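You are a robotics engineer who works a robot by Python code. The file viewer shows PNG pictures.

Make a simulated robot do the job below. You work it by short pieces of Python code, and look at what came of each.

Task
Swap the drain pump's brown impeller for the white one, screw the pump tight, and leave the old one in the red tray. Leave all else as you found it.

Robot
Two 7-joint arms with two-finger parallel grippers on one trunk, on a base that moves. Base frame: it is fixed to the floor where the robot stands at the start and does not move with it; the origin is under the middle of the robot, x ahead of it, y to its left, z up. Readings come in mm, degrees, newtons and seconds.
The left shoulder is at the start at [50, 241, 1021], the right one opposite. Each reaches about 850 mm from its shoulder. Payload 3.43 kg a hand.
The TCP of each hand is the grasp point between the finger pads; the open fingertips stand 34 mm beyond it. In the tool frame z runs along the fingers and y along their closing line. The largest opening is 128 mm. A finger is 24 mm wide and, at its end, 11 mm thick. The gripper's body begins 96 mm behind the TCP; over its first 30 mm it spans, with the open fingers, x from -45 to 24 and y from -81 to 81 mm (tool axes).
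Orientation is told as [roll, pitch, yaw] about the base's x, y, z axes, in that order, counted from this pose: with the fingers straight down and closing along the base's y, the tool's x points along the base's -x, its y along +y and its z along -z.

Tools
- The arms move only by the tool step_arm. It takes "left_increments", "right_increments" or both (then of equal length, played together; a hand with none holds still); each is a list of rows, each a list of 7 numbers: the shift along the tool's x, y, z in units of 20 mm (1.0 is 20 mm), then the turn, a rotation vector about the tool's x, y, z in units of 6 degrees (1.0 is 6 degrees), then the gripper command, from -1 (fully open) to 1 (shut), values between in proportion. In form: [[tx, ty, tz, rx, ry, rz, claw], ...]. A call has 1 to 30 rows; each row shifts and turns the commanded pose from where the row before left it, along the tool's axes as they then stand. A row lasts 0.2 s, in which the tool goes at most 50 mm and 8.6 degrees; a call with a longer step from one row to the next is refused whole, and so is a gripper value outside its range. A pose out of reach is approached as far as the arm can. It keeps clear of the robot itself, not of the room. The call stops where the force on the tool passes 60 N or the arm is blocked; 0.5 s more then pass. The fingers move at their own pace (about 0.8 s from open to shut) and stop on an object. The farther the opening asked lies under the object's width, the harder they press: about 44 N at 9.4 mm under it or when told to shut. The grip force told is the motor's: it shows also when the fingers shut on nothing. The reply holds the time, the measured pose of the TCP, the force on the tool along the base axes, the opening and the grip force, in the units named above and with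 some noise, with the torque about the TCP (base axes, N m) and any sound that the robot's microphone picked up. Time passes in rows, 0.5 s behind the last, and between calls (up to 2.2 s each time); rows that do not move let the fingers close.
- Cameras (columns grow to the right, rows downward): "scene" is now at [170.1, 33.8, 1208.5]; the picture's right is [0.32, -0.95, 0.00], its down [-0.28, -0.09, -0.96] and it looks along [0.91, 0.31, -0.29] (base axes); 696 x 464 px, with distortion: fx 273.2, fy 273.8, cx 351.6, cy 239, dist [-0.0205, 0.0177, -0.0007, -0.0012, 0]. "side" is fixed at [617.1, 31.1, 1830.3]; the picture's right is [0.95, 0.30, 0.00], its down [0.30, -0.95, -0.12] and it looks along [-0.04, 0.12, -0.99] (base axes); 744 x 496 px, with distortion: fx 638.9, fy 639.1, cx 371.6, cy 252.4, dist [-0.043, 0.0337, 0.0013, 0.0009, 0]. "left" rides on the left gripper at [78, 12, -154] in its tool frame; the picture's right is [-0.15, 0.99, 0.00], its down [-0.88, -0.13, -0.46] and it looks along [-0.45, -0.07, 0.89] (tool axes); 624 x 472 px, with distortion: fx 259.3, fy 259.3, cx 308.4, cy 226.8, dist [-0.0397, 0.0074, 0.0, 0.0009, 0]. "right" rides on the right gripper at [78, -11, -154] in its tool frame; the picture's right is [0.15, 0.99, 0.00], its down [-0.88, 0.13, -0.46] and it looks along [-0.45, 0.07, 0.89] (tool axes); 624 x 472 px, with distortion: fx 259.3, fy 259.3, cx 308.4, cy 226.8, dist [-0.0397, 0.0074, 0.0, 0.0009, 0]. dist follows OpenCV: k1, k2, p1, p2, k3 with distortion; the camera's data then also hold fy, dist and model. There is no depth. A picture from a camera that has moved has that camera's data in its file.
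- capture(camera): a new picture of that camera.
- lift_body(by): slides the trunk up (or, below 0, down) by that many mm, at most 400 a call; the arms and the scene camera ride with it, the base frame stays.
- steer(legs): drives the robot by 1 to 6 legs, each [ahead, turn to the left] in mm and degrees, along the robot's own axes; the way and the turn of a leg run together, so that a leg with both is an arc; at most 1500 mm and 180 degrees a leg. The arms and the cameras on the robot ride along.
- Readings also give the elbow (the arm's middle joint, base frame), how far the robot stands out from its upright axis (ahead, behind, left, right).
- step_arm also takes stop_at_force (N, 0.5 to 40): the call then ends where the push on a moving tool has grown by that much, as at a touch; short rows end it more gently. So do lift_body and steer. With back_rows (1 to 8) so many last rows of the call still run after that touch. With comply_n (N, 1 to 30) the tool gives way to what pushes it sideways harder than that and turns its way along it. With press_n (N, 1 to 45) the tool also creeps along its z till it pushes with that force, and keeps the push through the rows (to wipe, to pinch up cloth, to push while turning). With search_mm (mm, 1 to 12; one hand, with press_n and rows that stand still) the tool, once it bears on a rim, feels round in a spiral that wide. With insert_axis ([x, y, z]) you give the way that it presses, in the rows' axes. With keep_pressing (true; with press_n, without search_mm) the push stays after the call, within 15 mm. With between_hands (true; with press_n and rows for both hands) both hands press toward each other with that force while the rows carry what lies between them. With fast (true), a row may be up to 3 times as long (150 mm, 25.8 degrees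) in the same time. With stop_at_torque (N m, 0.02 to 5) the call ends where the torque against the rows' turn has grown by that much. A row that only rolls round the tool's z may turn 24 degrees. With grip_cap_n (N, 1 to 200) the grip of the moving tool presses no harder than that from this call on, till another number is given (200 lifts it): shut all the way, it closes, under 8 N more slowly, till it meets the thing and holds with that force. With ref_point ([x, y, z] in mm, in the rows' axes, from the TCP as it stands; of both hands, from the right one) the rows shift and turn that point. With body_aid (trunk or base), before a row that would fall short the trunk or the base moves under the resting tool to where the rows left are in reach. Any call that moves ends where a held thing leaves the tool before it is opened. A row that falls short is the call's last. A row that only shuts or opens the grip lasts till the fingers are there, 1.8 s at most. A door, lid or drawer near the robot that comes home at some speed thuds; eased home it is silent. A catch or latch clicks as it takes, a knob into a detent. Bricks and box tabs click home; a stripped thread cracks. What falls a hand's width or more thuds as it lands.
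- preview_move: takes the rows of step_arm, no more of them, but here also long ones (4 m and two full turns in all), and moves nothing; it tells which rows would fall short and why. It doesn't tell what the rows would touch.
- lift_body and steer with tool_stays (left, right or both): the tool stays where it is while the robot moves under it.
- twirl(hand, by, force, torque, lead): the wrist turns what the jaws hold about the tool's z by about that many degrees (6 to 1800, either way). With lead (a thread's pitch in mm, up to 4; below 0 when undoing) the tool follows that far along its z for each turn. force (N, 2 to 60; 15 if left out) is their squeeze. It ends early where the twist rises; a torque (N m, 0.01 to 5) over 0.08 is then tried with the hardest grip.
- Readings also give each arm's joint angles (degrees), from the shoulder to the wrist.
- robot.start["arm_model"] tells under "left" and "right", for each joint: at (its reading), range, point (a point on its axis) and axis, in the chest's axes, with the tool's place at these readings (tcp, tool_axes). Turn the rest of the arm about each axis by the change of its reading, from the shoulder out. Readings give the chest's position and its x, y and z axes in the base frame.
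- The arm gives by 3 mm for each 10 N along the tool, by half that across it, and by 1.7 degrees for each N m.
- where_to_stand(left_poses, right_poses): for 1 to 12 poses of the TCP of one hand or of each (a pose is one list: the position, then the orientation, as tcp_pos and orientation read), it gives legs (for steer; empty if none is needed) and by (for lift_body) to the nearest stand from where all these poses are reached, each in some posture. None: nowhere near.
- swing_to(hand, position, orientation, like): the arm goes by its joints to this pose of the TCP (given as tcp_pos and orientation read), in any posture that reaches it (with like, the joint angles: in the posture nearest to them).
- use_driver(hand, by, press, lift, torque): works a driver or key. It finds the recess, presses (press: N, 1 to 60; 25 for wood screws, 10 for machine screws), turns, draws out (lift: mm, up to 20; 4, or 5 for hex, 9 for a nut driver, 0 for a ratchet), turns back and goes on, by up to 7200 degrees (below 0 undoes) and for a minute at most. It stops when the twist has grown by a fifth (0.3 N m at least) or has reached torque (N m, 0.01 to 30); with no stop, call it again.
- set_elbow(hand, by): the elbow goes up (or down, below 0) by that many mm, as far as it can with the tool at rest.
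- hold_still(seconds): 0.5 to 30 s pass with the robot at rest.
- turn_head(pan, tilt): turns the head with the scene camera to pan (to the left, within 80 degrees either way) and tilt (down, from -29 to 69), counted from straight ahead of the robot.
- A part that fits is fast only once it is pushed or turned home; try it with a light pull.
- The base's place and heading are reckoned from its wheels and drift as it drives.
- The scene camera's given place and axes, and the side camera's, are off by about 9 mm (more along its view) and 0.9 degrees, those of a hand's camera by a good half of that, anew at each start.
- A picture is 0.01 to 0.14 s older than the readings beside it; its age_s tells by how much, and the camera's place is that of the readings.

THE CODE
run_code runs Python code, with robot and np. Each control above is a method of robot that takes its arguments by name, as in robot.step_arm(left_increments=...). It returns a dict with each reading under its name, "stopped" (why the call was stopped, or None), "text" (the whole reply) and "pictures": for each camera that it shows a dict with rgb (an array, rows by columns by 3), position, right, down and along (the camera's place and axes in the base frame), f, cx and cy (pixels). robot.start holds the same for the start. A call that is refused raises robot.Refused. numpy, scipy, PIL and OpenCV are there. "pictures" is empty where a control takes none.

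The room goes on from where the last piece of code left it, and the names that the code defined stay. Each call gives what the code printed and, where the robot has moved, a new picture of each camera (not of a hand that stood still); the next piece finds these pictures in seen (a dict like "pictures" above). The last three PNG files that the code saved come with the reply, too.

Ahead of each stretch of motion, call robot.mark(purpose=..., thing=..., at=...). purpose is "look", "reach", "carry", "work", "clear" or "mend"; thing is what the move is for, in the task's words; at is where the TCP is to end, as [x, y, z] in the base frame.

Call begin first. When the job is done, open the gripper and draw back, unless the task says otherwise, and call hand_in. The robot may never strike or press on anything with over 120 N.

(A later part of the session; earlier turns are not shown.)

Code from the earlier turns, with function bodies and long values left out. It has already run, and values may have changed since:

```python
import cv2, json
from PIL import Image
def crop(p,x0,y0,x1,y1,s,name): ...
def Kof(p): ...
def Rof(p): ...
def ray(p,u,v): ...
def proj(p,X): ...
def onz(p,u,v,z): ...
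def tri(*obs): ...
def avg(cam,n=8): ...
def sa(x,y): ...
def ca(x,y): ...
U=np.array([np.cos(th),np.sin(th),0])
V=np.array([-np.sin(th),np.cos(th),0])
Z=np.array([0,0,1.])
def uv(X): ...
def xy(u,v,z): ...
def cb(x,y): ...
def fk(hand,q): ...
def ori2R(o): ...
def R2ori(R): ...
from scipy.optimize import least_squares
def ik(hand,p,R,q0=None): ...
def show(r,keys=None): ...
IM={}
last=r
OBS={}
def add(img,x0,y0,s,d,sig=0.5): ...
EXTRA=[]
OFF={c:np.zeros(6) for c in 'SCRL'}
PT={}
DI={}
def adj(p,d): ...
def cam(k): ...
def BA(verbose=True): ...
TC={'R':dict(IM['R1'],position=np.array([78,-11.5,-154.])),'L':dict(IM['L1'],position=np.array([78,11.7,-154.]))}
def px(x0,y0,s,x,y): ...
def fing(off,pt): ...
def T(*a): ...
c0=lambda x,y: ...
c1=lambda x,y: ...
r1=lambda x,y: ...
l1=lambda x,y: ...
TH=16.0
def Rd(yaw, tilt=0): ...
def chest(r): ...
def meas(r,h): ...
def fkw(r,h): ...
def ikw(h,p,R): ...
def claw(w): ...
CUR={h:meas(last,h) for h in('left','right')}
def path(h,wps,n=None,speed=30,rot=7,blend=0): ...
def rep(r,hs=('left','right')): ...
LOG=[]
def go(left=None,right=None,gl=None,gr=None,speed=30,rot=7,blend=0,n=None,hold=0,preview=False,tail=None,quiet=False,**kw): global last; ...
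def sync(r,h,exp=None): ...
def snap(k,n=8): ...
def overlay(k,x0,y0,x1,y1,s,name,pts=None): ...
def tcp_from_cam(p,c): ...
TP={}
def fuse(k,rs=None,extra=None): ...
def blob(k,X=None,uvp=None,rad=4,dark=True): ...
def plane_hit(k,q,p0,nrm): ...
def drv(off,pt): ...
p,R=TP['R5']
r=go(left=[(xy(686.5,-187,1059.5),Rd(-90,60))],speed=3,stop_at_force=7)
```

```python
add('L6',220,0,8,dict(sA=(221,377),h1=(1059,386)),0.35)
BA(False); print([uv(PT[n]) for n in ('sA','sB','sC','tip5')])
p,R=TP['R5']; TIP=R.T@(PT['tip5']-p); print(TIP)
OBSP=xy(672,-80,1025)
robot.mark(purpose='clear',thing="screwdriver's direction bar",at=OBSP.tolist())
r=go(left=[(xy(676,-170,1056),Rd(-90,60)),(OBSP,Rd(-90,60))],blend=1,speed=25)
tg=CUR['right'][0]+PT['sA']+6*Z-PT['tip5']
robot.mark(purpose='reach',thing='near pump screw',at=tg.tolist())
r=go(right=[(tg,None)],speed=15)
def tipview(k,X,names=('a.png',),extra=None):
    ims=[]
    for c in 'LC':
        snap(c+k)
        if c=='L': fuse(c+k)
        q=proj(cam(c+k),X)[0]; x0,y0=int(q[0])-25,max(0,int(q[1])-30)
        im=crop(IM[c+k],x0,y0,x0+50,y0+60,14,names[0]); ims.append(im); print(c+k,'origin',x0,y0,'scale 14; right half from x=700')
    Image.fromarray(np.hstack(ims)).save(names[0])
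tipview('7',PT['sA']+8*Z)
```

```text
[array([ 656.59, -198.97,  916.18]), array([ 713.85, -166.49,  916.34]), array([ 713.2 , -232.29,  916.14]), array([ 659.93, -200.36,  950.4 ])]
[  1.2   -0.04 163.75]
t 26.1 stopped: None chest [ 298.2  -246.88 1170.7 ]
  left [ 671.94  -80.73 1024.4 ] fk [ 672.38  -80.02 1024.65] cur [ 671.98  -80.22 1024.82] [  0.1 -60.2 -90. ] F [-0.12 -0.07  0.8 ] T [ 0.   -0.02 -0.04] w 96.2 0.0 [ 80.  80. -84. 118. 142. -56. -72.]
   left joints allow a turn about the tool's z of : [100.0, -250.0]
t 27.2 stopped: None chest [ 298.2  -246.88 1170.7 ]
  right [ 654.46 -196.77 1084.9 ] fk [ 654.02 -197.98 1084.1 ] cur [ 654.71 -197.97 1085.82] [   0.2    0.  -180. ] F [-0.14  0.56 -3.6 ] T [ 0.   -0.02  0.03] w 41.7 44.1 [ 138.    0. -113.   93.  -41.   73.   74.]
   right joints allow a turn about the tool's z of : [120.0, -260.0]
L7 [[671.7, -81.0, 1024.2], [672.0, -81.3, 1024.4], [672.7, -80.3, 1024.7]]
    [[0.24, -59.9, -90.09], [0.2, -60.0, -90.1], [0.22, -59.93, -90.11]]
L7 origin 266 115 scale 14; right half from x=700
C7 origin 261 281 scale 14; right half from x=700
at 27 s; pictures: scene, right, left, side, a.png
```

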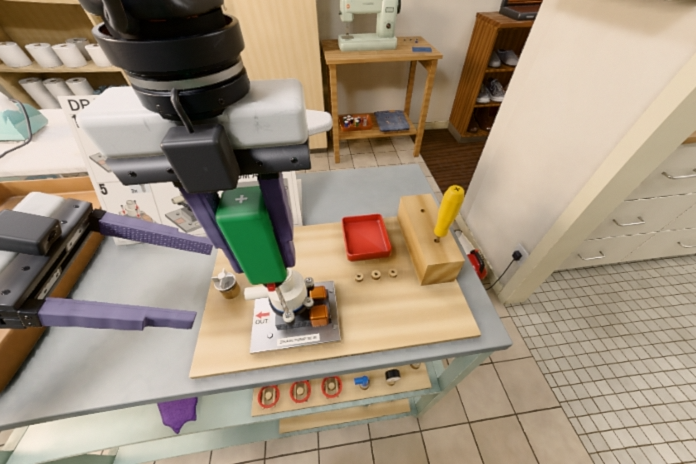

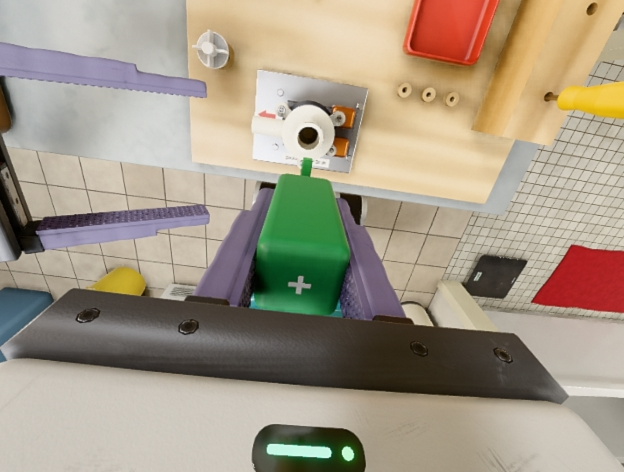

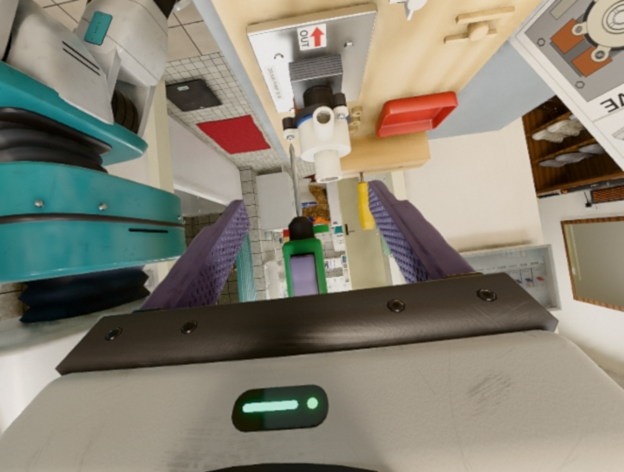

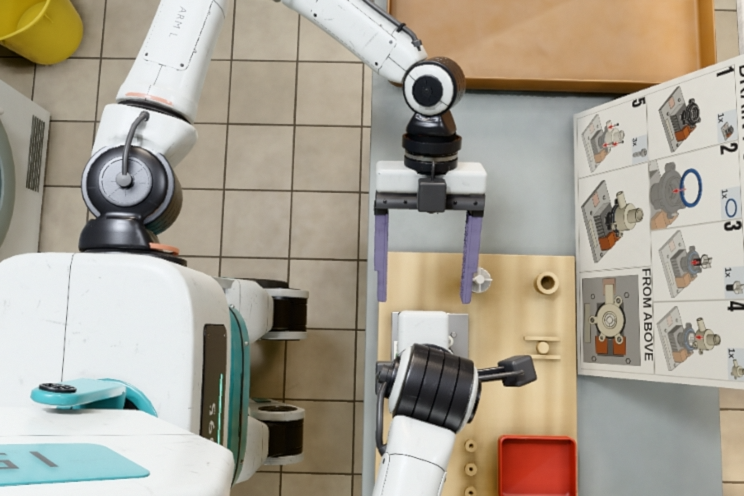

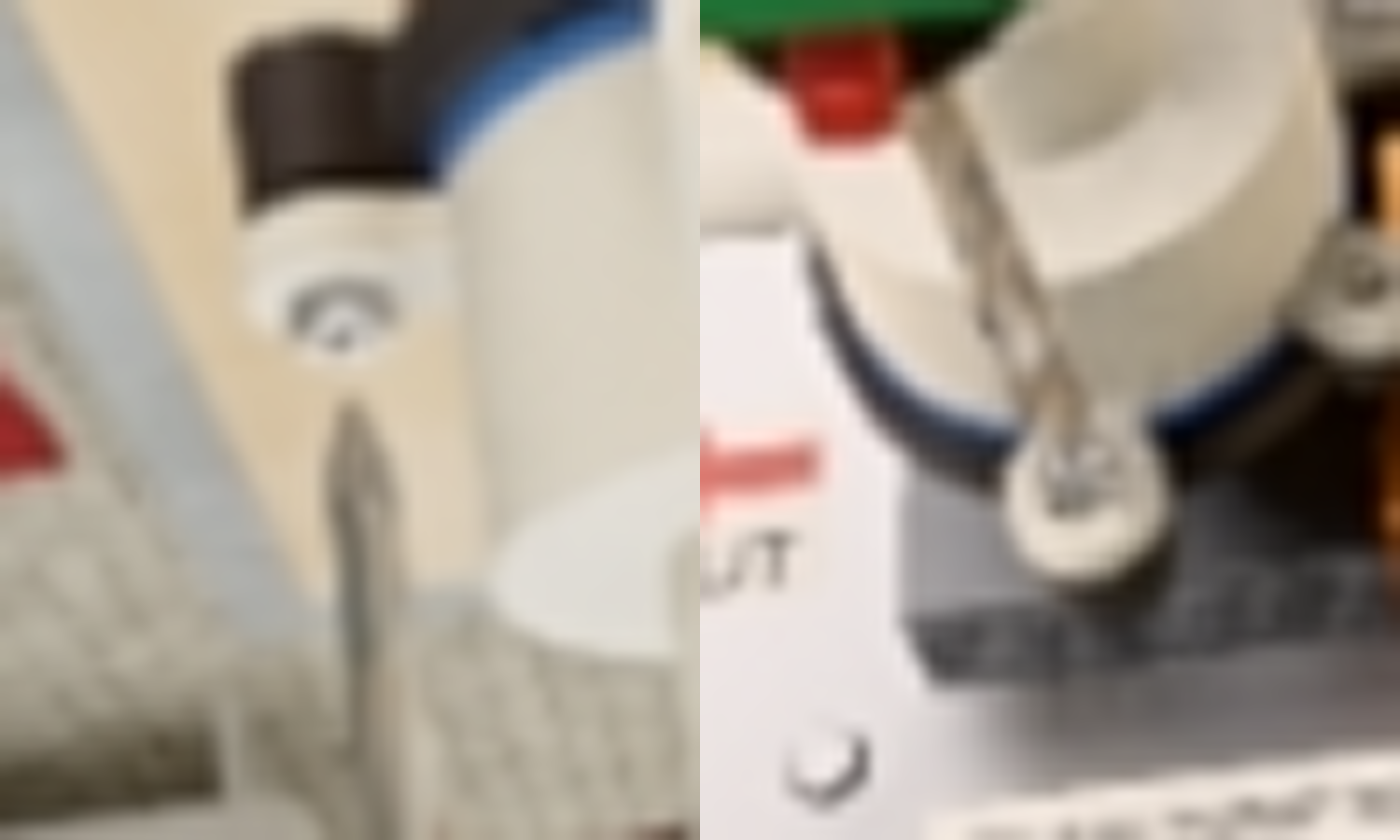

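```python
HOV={'sA':CUR['right']}
def drive(**kw):
    global last
    r=robot.use_driver(hand='right',**kw); last=r; LOG.append(r); sync(r,'right'); rep(r,['right']); return r
robot.mark(purpose='work',thing='near pump screw',at=CUR['right'][0].tolist())
r=drive(by=-3600,press=15,lift=4)
print(r['text'])
tipview('8',PT['sA']+8*Z)
```

```text
t 107.7 stopped: it comes no further out chest [ 298.2  -246.88 1170.7 ]
  right [ 655.9  -198.25 1082.5 ] fk [ 656.45 -197.47 1082.32] cur [ 655.9  -198.25 1082.5 ] [   0.    -0.2 -180.2] F [-1.56  0.36 -2.8 ] T [-0.03  0.17  0.04] w 41.7 44.1 [ 136.    0. -112.   92.  -42.   74.   75.]
   turned : 0.0
clock: 107.7
left_tcp_pos: [667.3, 114.2, 1024.7]
left_orientation: [0.2, -60.0, -74.1]
left_force: [0.2, 0.2, 0.3]
left_ft_torque: [0.01, -0.02, -0.01]
left_grip_width: 96.2
left_finger_force: 0.1
left_joint angles: [79.9, 79.9, -84.3, 117.7, 141.7, -56.1, -71.5]
left_elbow: [322.1, 402.9, 1158.8]
right_tcp_pos: [685.2, -2.6, 1082.5]
right_orientation: [0.0, -0.2, -164.2]
right_force: [-1.6, -0.1, -2.8]
right_ft_torque: [-0.08, 0.15, 0.04]
right_grip_width: 41.7
right_finger_force: 44.1
right_joint angles: [136.1, 0.5, -112.0, 92.3, -42.0, 73.6, 75.2]
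right_elbow: [677.2, -294.3, 1388.4]
trunk travel left (down, up): [-342.0, 59.0]
robot x, y, heading: [354.6, -154.4, 16.0]
stands out: [459.0, 280.0, 605.0, 299.0]
chest position: [356.3, -151.4, 1170.7]
chest axes: [[0.9615, 0.2749, -0.0001], [-0.2749, 0.9615, 0.0], [0.0001, 0.0, 1.0]]
head pan, tilt: [-8.1, 48.0]
turned: 0.0
stopped: it comes no further out
L8 [[671.8, -80.9, 1024.5], [672.1, -81.2, 1024.7], [672.7, -80.3, 1024.7]]
    [[0.24, -59.9, -90.09], [0.2, -60.0, -90.1], [0.06, -59.92, -89.92]]
L8 origin 266 115 scale 14; right half from x=700
C8 origin 261 281 scale 14; right half from x=700
at 108 s; pictures: scene, side, a.png
```

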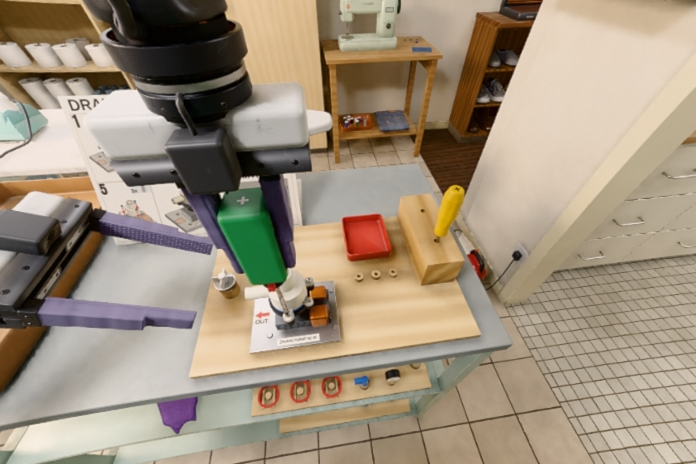

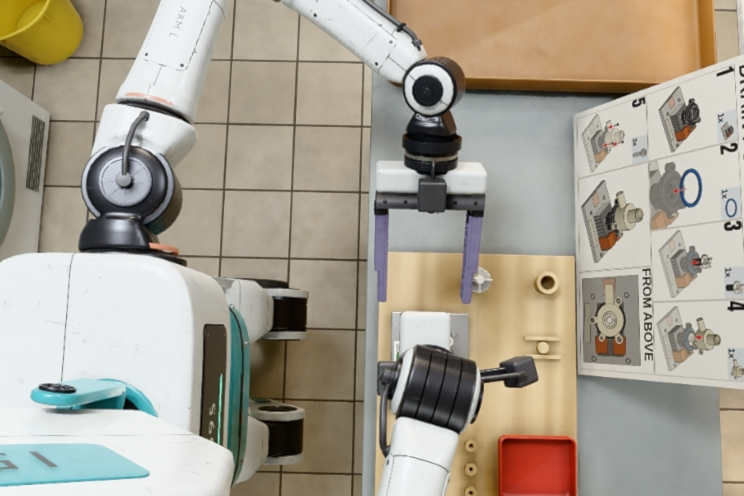

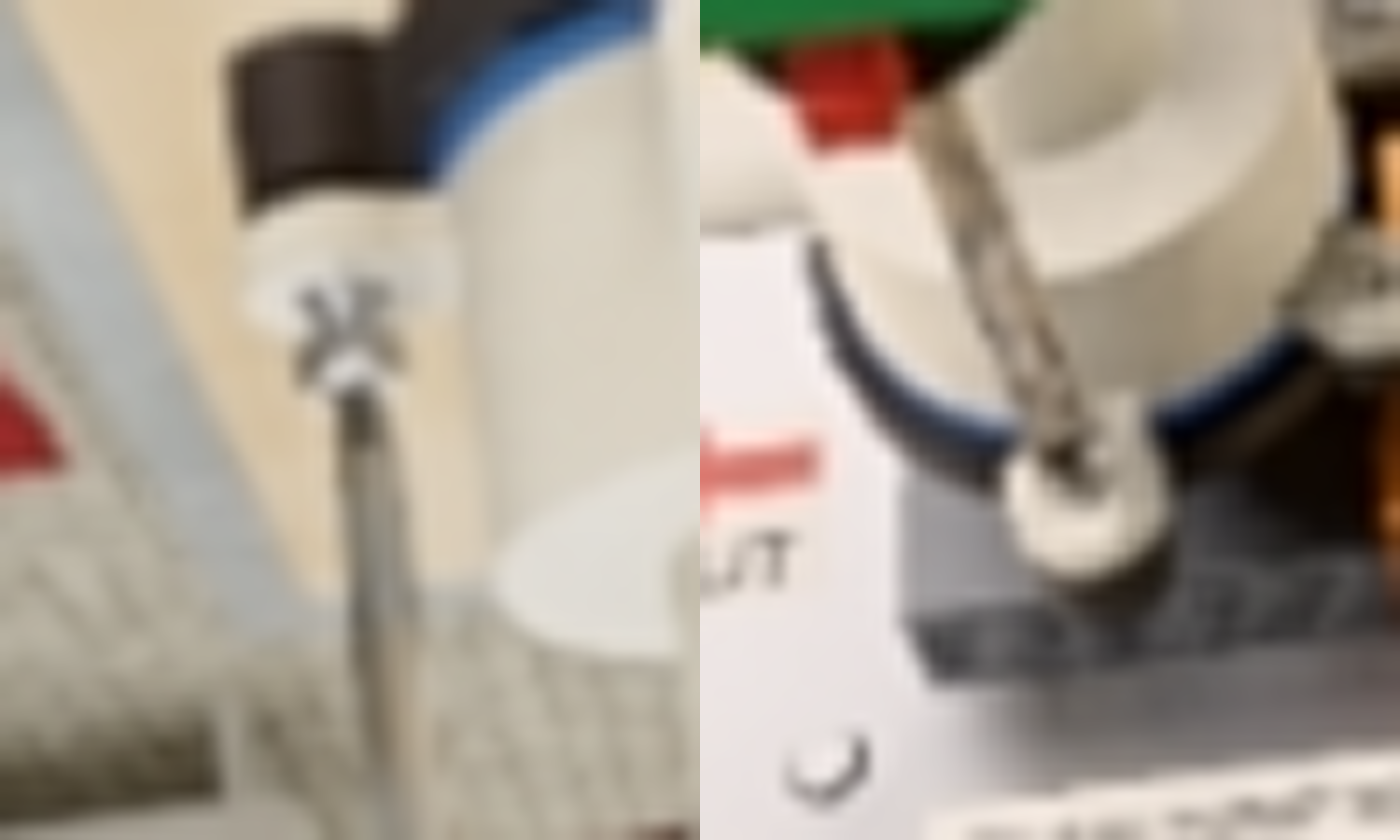

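```python
import time; t0=time.time()
robot.mark(purpose='work',thing='near pump screw',at=(CUR['right'][0]+20*Z).tolist())
r=drive(by=-360,press=5,lift=20)
tipview('9',PT['sA']+12*Z); print(time.time()-t0)
```

```text
t 199.4 stopped: the bit has found no recess chest [ 298.2  -246.88 1170.7 ]
  right [ 657.74 -198.38 1082.6 ] fk [ 658.34 -196.61 1083.46] cur [ 657.74 -198.38 1082.6 ] [  -0.2   -0.7 -114.2] F [-0.46 -0.49 -3.7 ] T [0.05 0.08 0.  ] w 41.7 43.6 [123.   3. -98.  91. -56.  85.  18.]
   turned : 0.0
L9 [[671.8, -80.9, 1024.5], [672.1, -81.2, 1024.6], [672.7, -80.3, 1024.7]]
    [[0.23, -59.91, -90.08], [0.1, -60.0, -90.0], [0.06, -59.92, -89.92]]
L9 origin 266 118 scale 14; right half from x=700
C9 origin 261 280 scale 14; right half from x=700
102.08102202415466
at 199 s; pictures: scene, right, side, a.png
```

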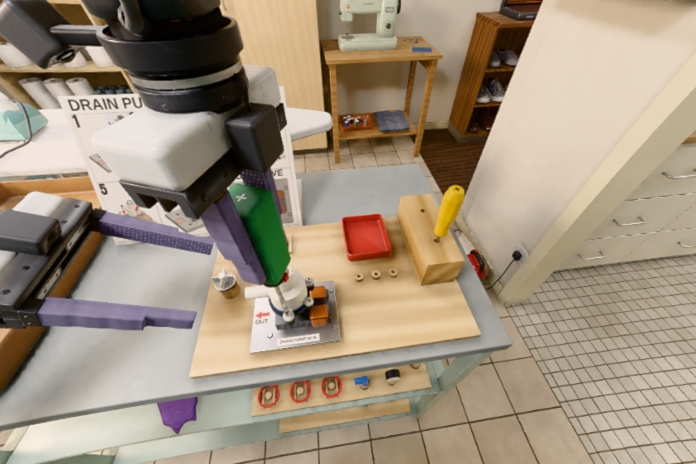

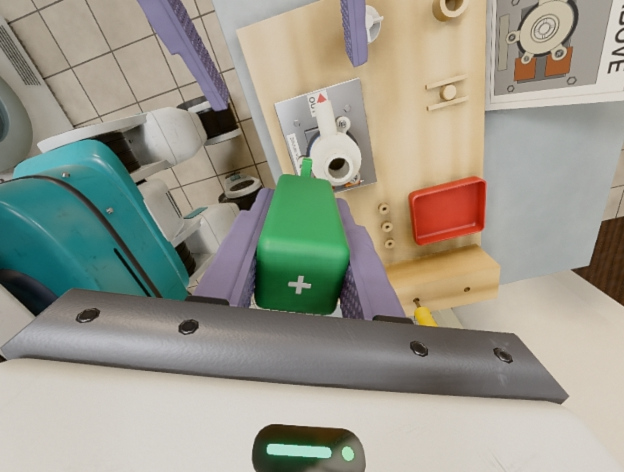

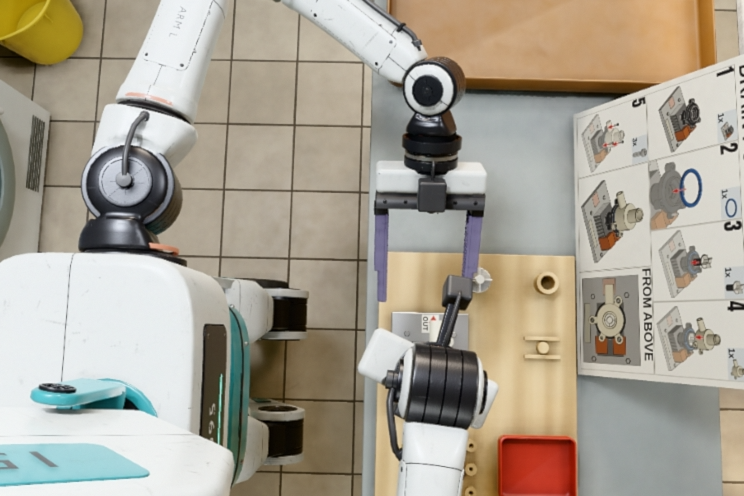

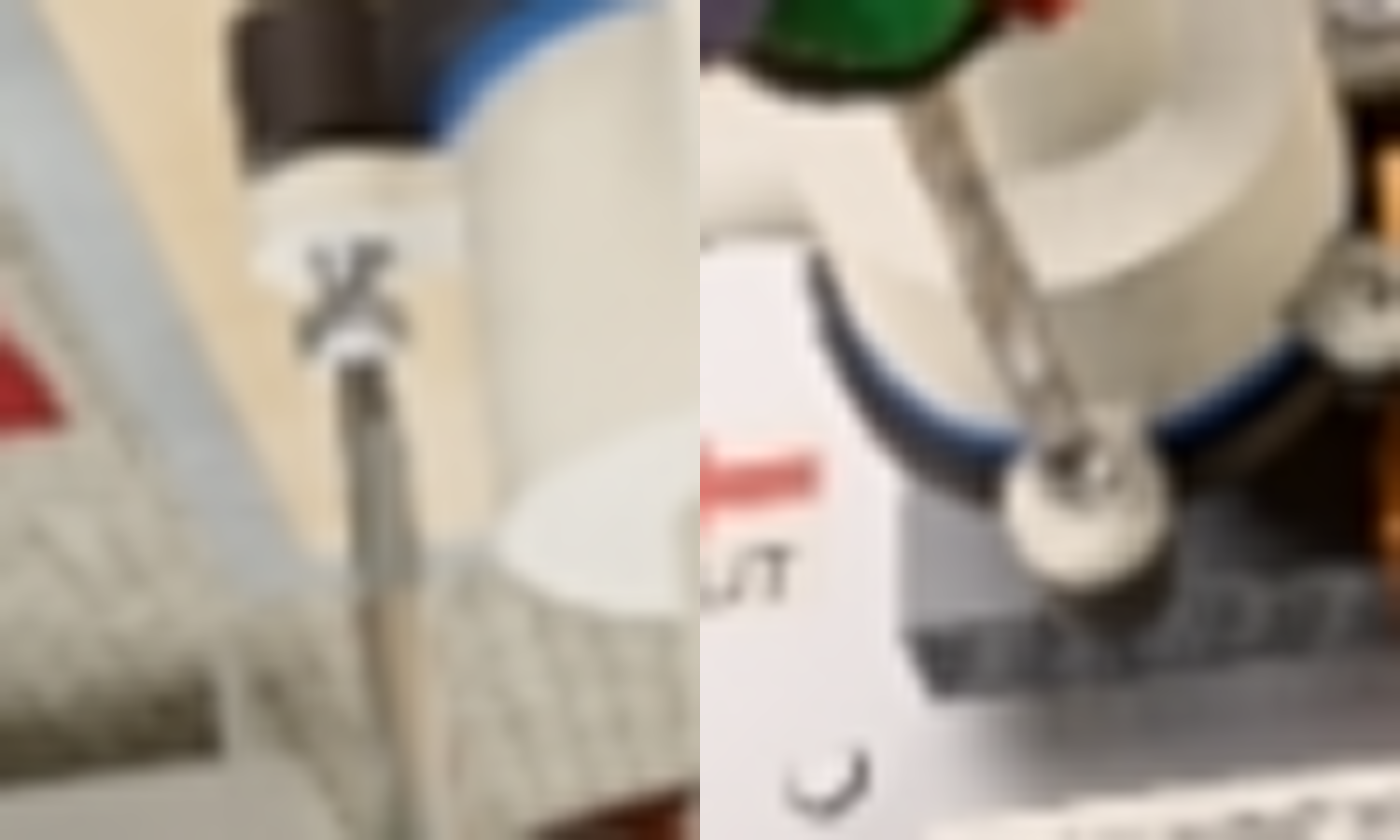

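```python
snap('R9');fuse('R9');CUR['right']=TP['R9']
print('tip',uv(TP['R9'][0]+TP['R9'][1]@TIP))
r=go(right=[(CUR['right'][0]+8*Z,None)],speed=1.5)
tipview('10',PT['sA']+12*Z)
```

```text
R9 [[659.1, -197.8, 1083.3], [657.7, -198.4, 1082.6], [658.3, -196.6, 1083.5]]
    [[-0.31, -0.65, -114.02], [-0.2, -0.7, -114.2], [-0.3, -0.71, -114.17]]
tip [ 657.33 -197.95  919.38]
t 201.1 stopped: None chest [ 298.17 -246.98 1170.7 ]
  right [ 657.94 -198.75 1091.1 ] fk [ 658.49 -197.4  1092.05] cur [ 658.25 -197.94 1091.12] [  -0.1   -0.7 -114.2] F [-0.51  0.05 -3.3 ] T [ 0.05 -0.02  0.01] w 41.7 44.5 [124.   3. -98.  90. -56.  86.  17.]
   right joints allow a turn about the tool's z of : [190.0, -200.0]
L10 [[671.9, -81.0, 1024.4], [672.2, -81.2, 1024.6], [672.7, -80.4, 1024.7]]
    [[0.23, -59.9, -90.07], [0.1, -60.0, -90.0], [0.22, -59.92, -90.11]]
L10 origin 266 118 scale 14; right half from x=700
C10 origin 261 280 scale 14; right half from x=700
at 201 s; pictures: scene, right, side, a.png
```

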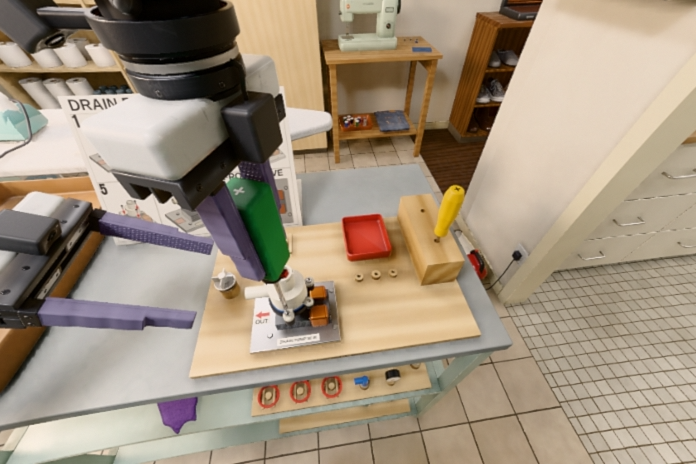

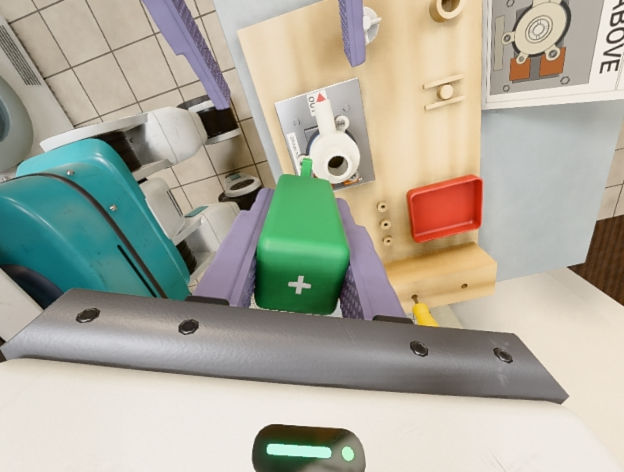

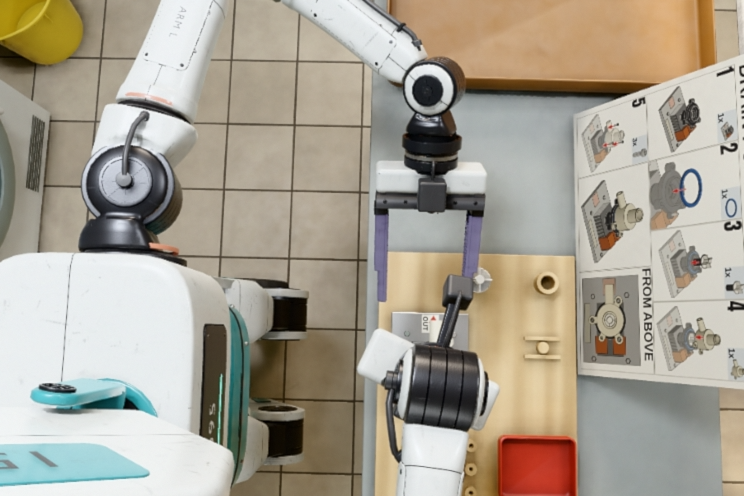

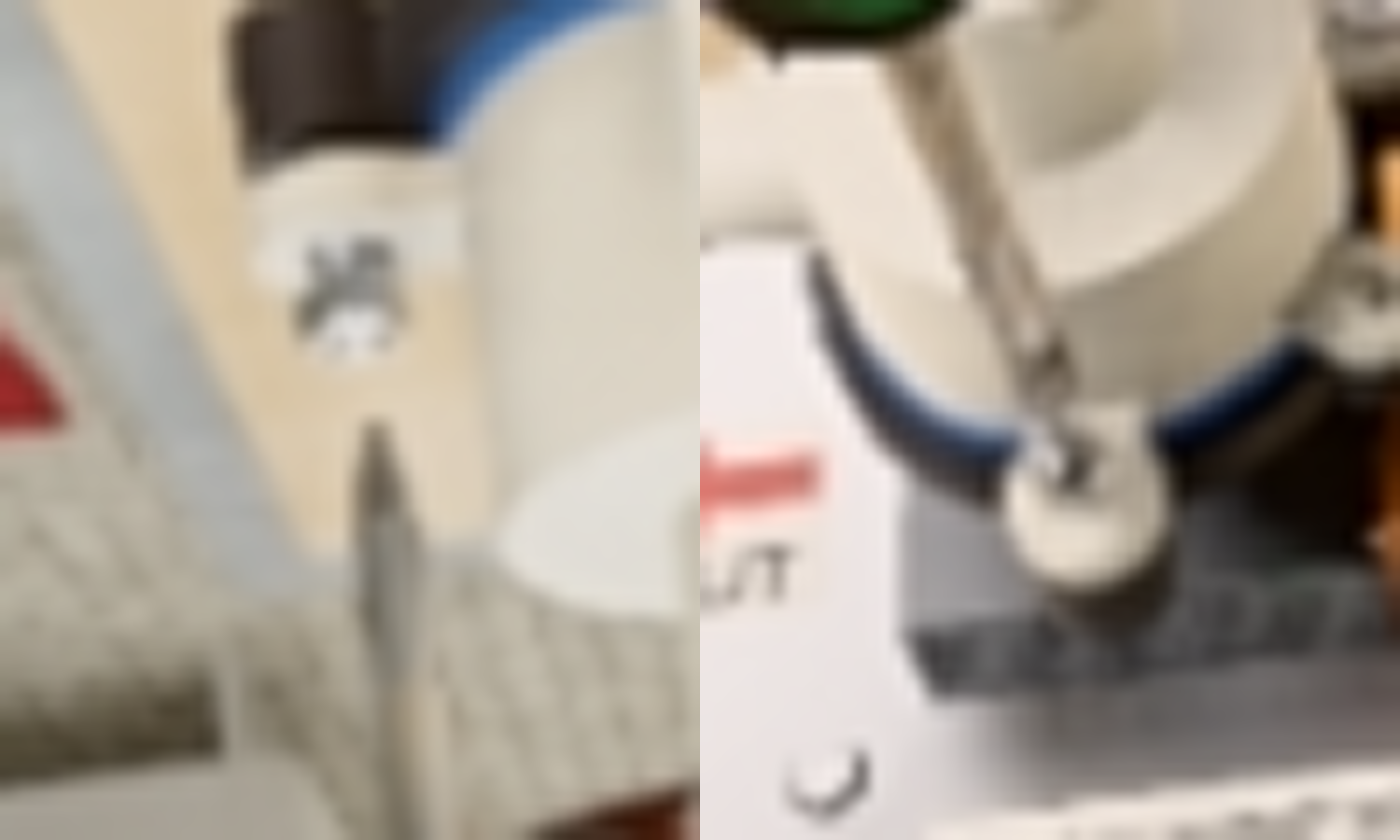

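```python
overlay('L7',270,85,390,195,10,'b.png')
def axview(kl,kc,X,name='a.png',cl='L7',cc='C1',zs=range(-10,61,10),dz=12,w=40,h=56,s=17):
    ims=[]
    for k,ck in ((kl,cl),(kc,cc)):
        q=proj(cam(ck),X+dz*Z)[0]; x0,y0=int(q[0])-w//2,max(0,int(q[1])-h//2)
        im=crop(IM[k],x0,y0,x0+w,y0+h,s,name).copy(); print(k,'origin',x0,y0,'scale',s,'width',w*s)
        for z in zs:
            a=(proj(cam(ck),X+z*Z)[0]-[x0,y0]+.5)*s-.5; cv2.circle(im,tuple(int(round(t)) for t in a),4 if z==0 else 2,(255,0,255),-1)
        ims.append(im)
    Image.fromarray(np.hstack(ims)).save(name)
axview('L7','C7',PT['sA'],'c.png');axview('L10','C10',PT['sA'])
```

```text
L7 origin 271 120 scale 17 width 680
C7 origin 266 282 scale 17 width 680
L10 origin 271 120 scale 17 width 680
C10 origin 266 282 scale 17 width 680
at 201 s; pictures: b.png, c.png, a.png
```

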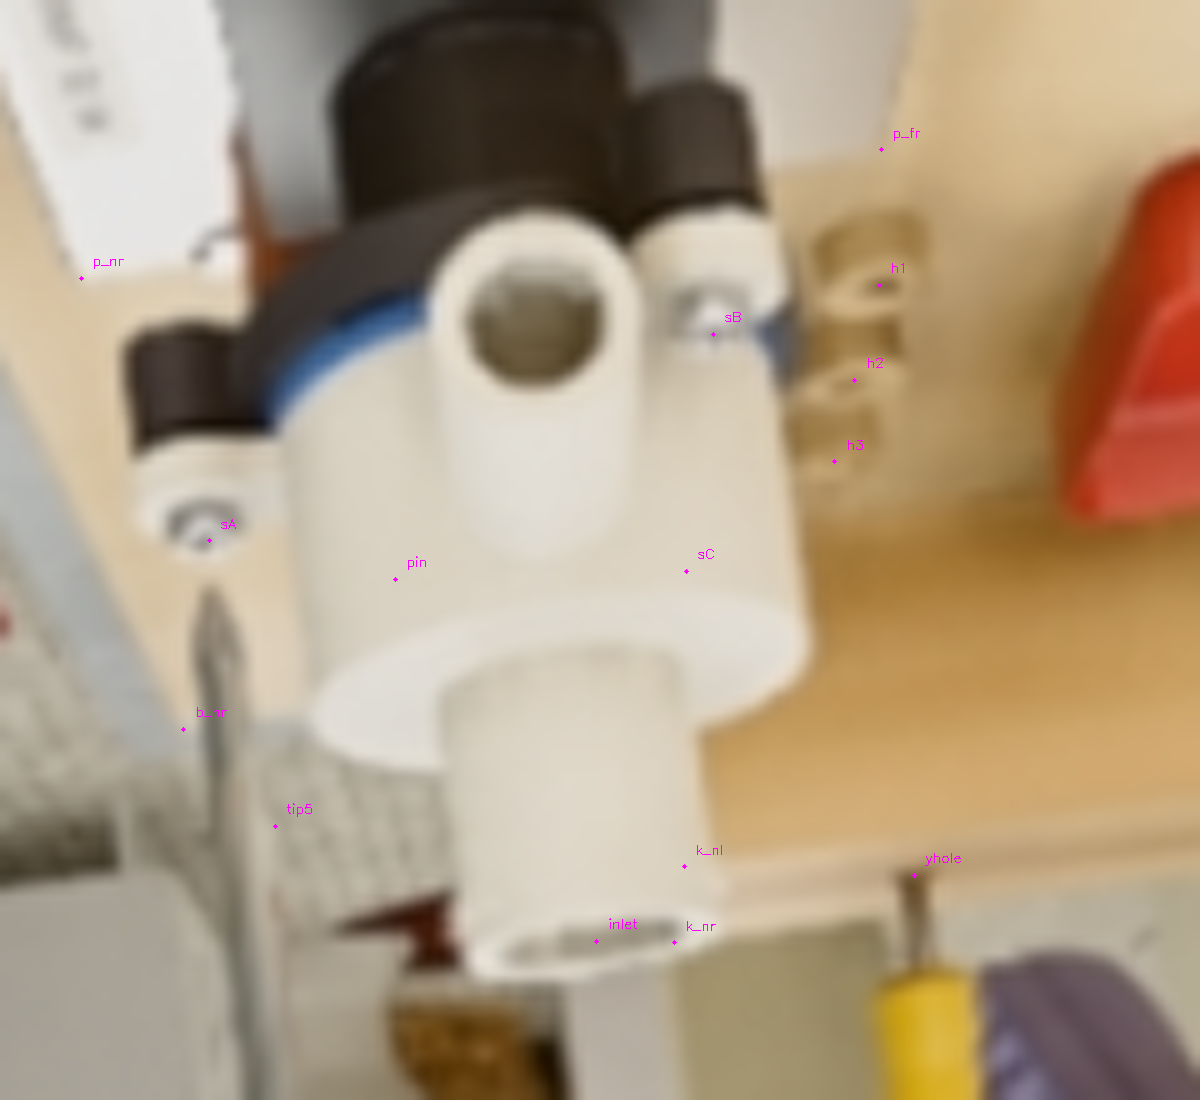

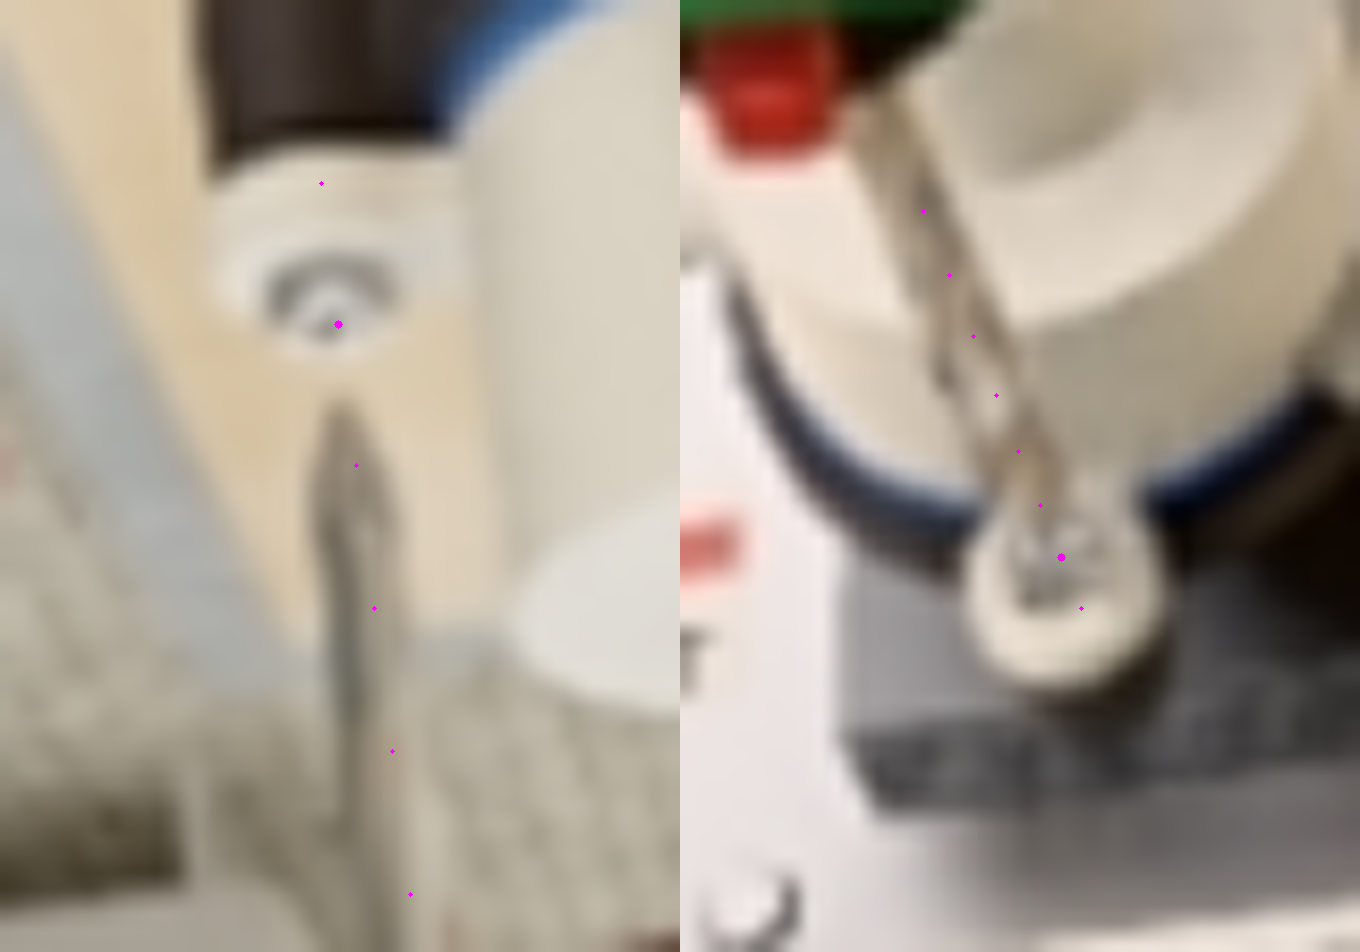

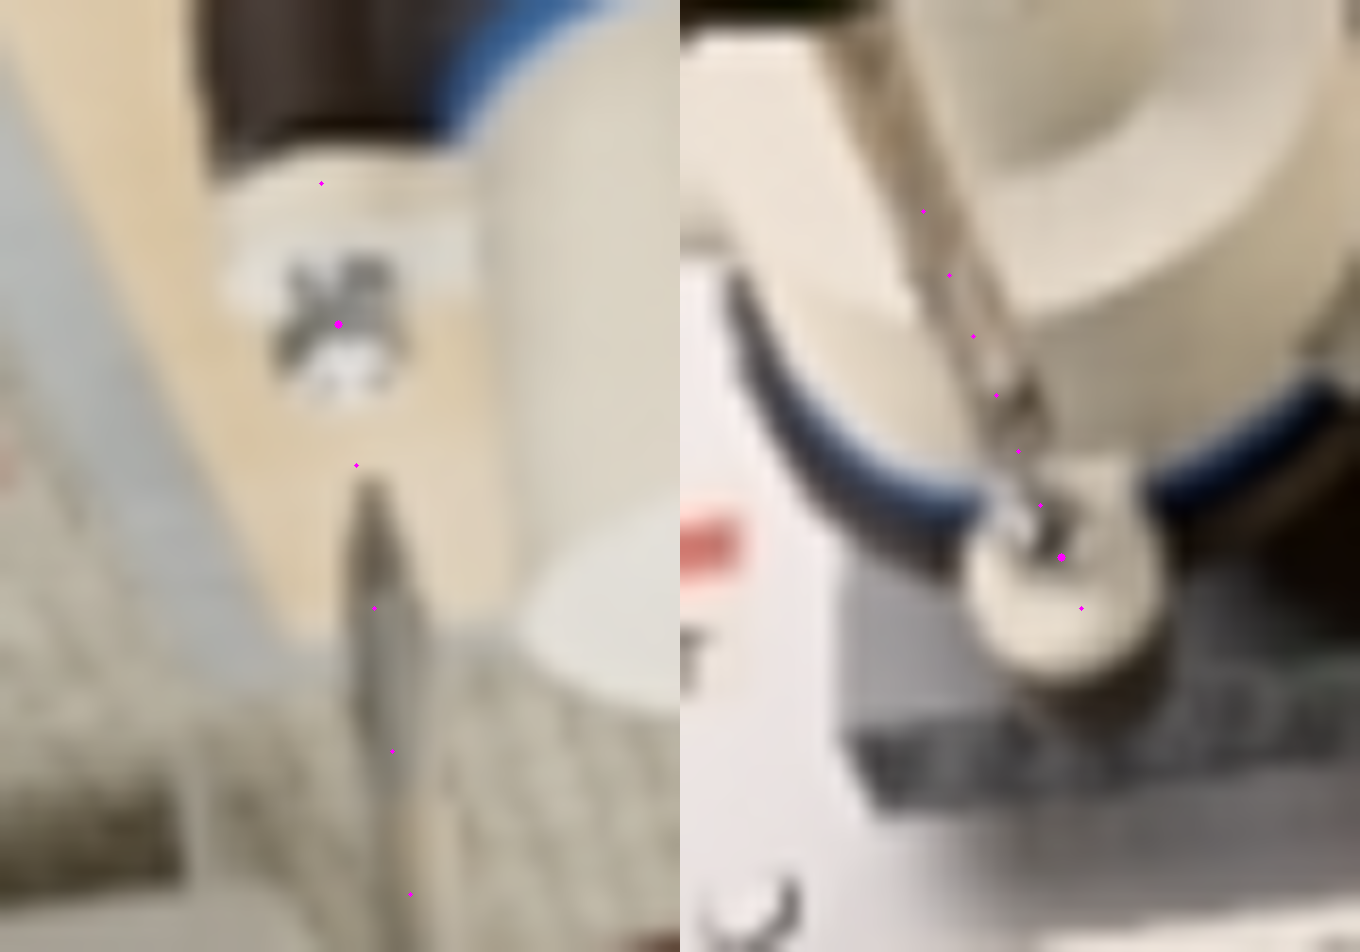

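```python
def ortho(k,X,half=12,res=0.25,c=None):
    n=int(half/res); g=np.arange(-n,n+1)*res
    Pw=X+(-g[:,None,None])*U+(-g[None,:,None])*V   # up = +u, left = +v
    q=proj(cam(k) if c is None else c,Pw.reshape(-1,3)).reshape(2*n+1,2*n+1,2).astype(np.float32)
    H,W=IM[k]['rgb'].shape[:2]; ok=q[...,0].min()>1 and q[...,1].min()>1 and q[...,0].max()<W-2 and q[...,1].max()<H-2
    return cv2.remap(IM[k]['rgb'],q[...,0],q[...,1],cv2.INTER_CUBIC),ok
def match(k,ref,X,half=10,srch=6,res=0.25):
    a,ok1=ortho(ref,X,half,res); b,ok2=ortho(k,X,half+srch,res)
    if not(ok1 and ok2): return None,0
    f=lambda im:im.astype(np.float32)
    m=cv2.matchTemplate(f(b),f(a),cv2.TM_CCOEFF_NORMED); _,v,_,l=cv2.minMaxLoc(m); n=(m.shape[0]-1)/2
    if min(l)==0 or max(l)==m.shape[0]-1: return None,0
    x,y=l; dx=0.5*(m[y,x-1]-m[y,x+1])/(m[y,x-1]-2*v+m[y,x+1]); dy=0.5*(m[y-1,x]-m[y+1,x])/(m[y-1,x]-2*v+m[y+1,x])
    return X-(y+dy-n)*res*U-(x+dx-n)*res*V,v
REF={n:('R5',PT[n]) for n in ['h1','h2','h3','p_fl','p_fr','p_nl','p_nr','b_nl','b_nr','ehole','inlet','sB','sC','pin']}
REF['arrow']=('R5',onz(cam('R5'),*px(250,90,12,200,300),843.5)); REF['impd']=('R5',PT['imp'])
def reg(k,refs=None,thr=0.85,skip=(),verbose=True):
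    DI[k]=np.zeros(6)
    for it in range(2):
        ob=[]
        for n,(rf,X) in (refs or REF).items():
            if n in skip: continue
            Y,v=match(k,rf,X,half=14 if n=='inlet' else 9)
            if v>thr: ob.append((n,X,proj(cam(k),Y)[0]))
        Xs=np.array([o[1] for o in ob]);qs=np.array([o[2] for o in ob])
        f=lambda d:np.r_[((proj(adj(IM[k],OFF[k[0]]+d),Xs)-qs)/0.25).ravel(),d/np.r_[.7,.7,.7,.1,.1,.1]]
        s=least_squares(f,np.zeros(6),loss='soft_l1',f_scale=1.5); DI[k]=s.x
    if verbose: print(k,DI[k],{o[0]:(e*0.25).round(1).tolist() for o,e in zip(ob,s.fun[:-6].reshape(-1,2))})
    return handpose(k)
def handpose(k):
    c=cam(k); t=adj(TC[k[0]],OFF[k[0]]); R=Rof(c)@Rof(t).T; return c['position']-R@t['position'],R
p,R=handpose('R5'); TIP=R.T@(PT['tip5']-p); print(TIP)
snap('R10');fuse('R10')
for k in('R9','R10'):
    p,R=reg(k); print(uv(p),R2ori(R)-[0,0,TH],'tip-sA',uv(p+R@TIP-PT['sA']))
def slip(k,ref='R6'):
    out=[]
    for (x0,y0,x1,y1) in [(283,270,317,300),(274,176,336,196),(262,225,348,262)]:
        g=lambda im:(im[...,1].astype(np.float32)-im[...,0])/(im.sum(2)+30).astype(np.float32)
        a=g(IM[ref]['rgb'])[y0:y1,x0:x1].astype(np.float32); b=g(IM[k]['rgb']).astype(np.float32)
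        W=np.array([[1,0,x0],[0,1,y0]],np.float32)
        try: _,W=cv2.findTransformECC(a,b,W,cv2.MOTION_TRANSLATION,(3,60,1e-5),None,3); out.append((W[:,2]-[x0,y0]).round(2).tolist())
        except Exception as e: out.append(None)
    print('slip px',out)
slip('R10');slip('R5');slip('R3')
Image.fromarray(np.hstack([crop(IM[k],250,140,360,320,6,'a.png') for k in('R6','R10')])).save('a.png')
```

```text
[  1.66  -0.13 163.46]
R10 [[658.5, -198.6, 1090.4], [657.9, -198.7, 1091.1], [658.5, -197.4, 1092.1]]
    [[-0.11, -0.59, -114.1], [-0.1, -0.7, -114.2], [-0.09, -0.68, -114.16]]
R9 [ 0.25  0.64 -0.25  0.02  0.03  0.09] {'h1': [0.1, 0.0], 'h2': [0.0, 0.1], 'h3': [0.0, -0.1], 'p_fr': [0.5, 0.1], 'p_nl': [-0.1, 0.3], 'b_nl': [0.1, -0.3], 'ehole': [-0.2, -0.1], 'inlet': [-0.1, 0.1]}
[ 658.61 -198.07 1083.62] [  -0.2    -0.66 -114.2 ] tip-sA [1.28 1.   3.97]
R10 [ 0.19  0.21  0.15 -0.    0.    0.08] {'h1': [-0.0, -0.0], 'h2': [0.0, 0.1], 'h3': [-0.0, -0.0], 'p_fr': [0.5, 0.1], 'p_nl': [-0.1, 0.3], 'b_nl': [0.1, -0.2], 'ehole': [-0.2, -0.1], 'inlet': [-0.1, -0.0]}
[ 658.43 -198.54 1091.14] [  -0.06   -0.65 -114.22] tip-sA [ 1.49  0.38 11.49]
slip px [[0.04, -0.11], [-0.43, 0.05], [1.06, -0.6]]
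slip px [[0.02, 0.01], [-0.19, -0.04], [0.1, -0.17]]
slip px [[-0.05, -0.06], [0.25, -0.33], [1.42, -2.45]]
at 201 s; pictures: a.png
```

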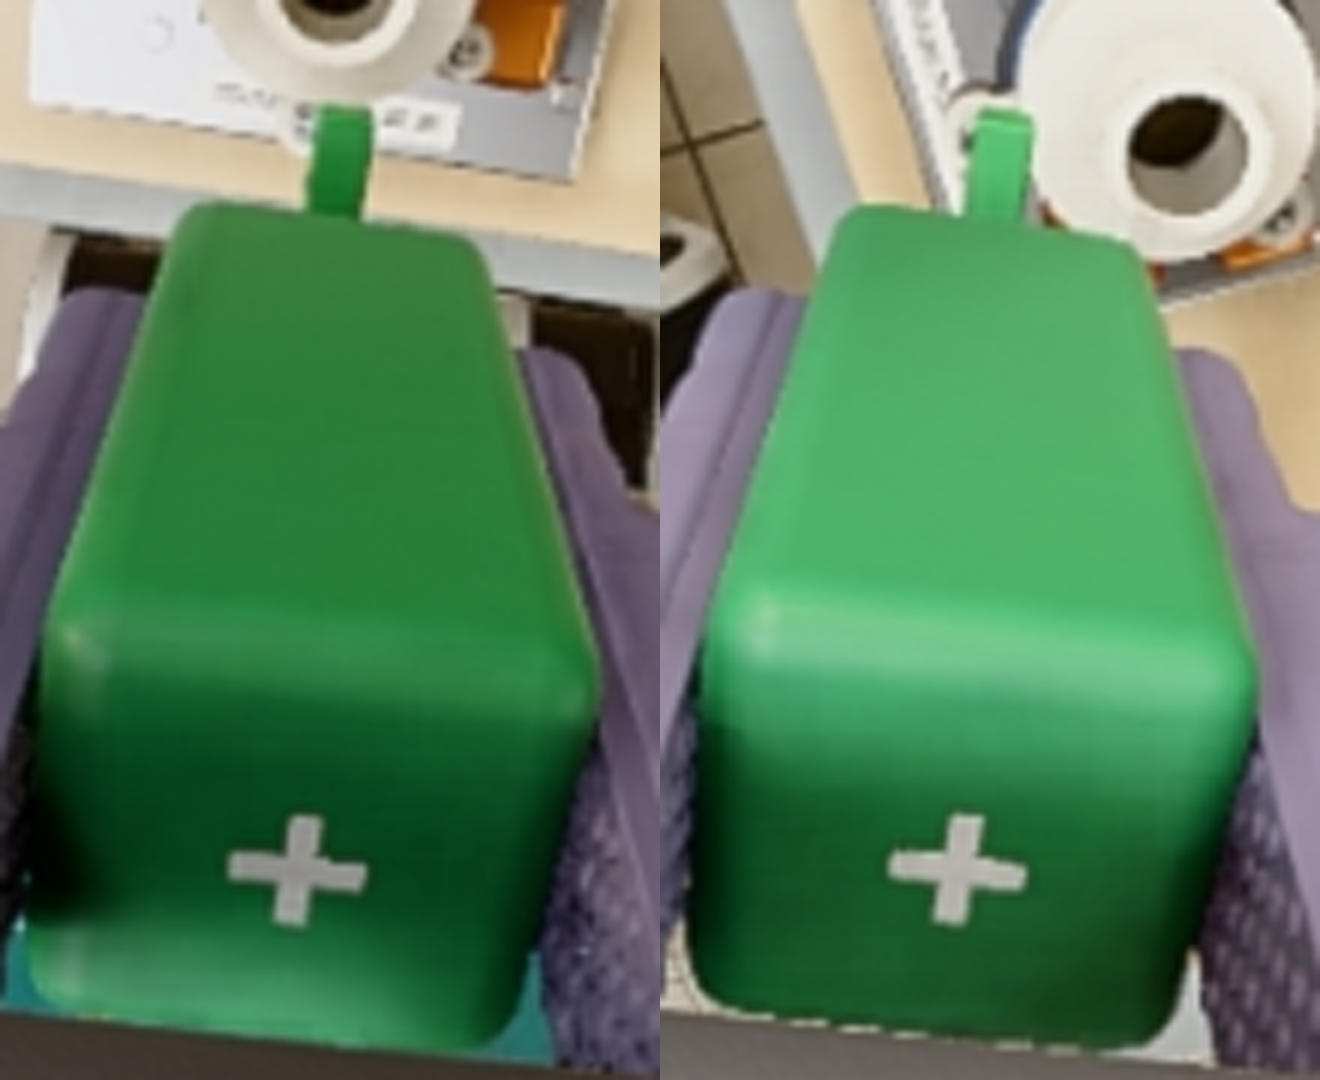

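```python
TIP=np.array([0.45,-0.1,163.6])
CUR['right']=handpose('R10')
def tipto(X,R=None):
    R=CUR['right'][1] if R is None else R
    return (np.array(X)-R@TIP,R)
Ry=Rd(-114.2); A=PT['sA']
robot.mark(purpose='mend',thing='near pump screw',at=tipto(A+2*Z,Ry)[0].tolist())
r=go(right=[tipto(A+xy(-0.2,1.0,7),Ry),tipto(A+xy(-0.2,0.8,4),Ry),tipto(A+xy(-0.15,0.15,2),Ry),tipto(A+xy(-0.15,0.15,0.6),Ry)],speed=1.2,hold=3,stop_at_force=4)
def look(k,X,**kw):
    for c in 'LCR': snap(c+k)
    import io,contextlib
    with contextlib.redirect_stdout(io.StringIO()): fuse('R'+k)
    p,R=reg('R'+k,skip=SKIP); print('tcp',uv(p),R2ori(R)-[0,0,TH],'tip-X',uv(p+R@TIP-X))
    axview('L'+k,'C'+k,X,**kw); return p,R
SKIP=('inlet','pin','sB','sC')
look('11',A)
```

```text
t 204.0 stopped: None chest [ 298.17 -246.98 1170.7 ]
  right [ 656.92 -197.61 1082.6 ] fk [ 657.25 -196.84 1082.42] cur [ 656.51 -198.77 1081.04] [  -0.1   -0.2 -114.2] F [ 0.67 -0.2  -2.7 ] T [-0.1  -0.03  0.  ] w 41.7 43.8 [123.   4. -98.  92. -57.  84.  18.]
   left_mean force : [-0.07, 0.06, 0.21]
   right_mean force : [0.79, -0.27, -2.25]
   right joints allow a turn about the tool's z of : [190.0, -200.0]
R11 [ 0.11  0.72 -0.05 -0.04 -0.02  0.01] {'h1': [-0.0, 0.0], 'h2': [0.1, 0.2], 'h3': [-0.1, 0.0], 'p_fr': [0.3, -0.1], 'p_nl': [-0.1, 0.4], 'b_nl': [-0.0, -0.2], 'ehole': [-0.1, -0.1]}
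tcp [ 657.03 -198.26 1082.51] [  -0.11   -0.3  -114.24] tip-X [-0.12  0.52  2.74]
L11 origin 271 120 scale 17 width 680
C11 origin 266 282 scale 17 width 680
at 204 s; pictures: scene, right, side, a.png
```

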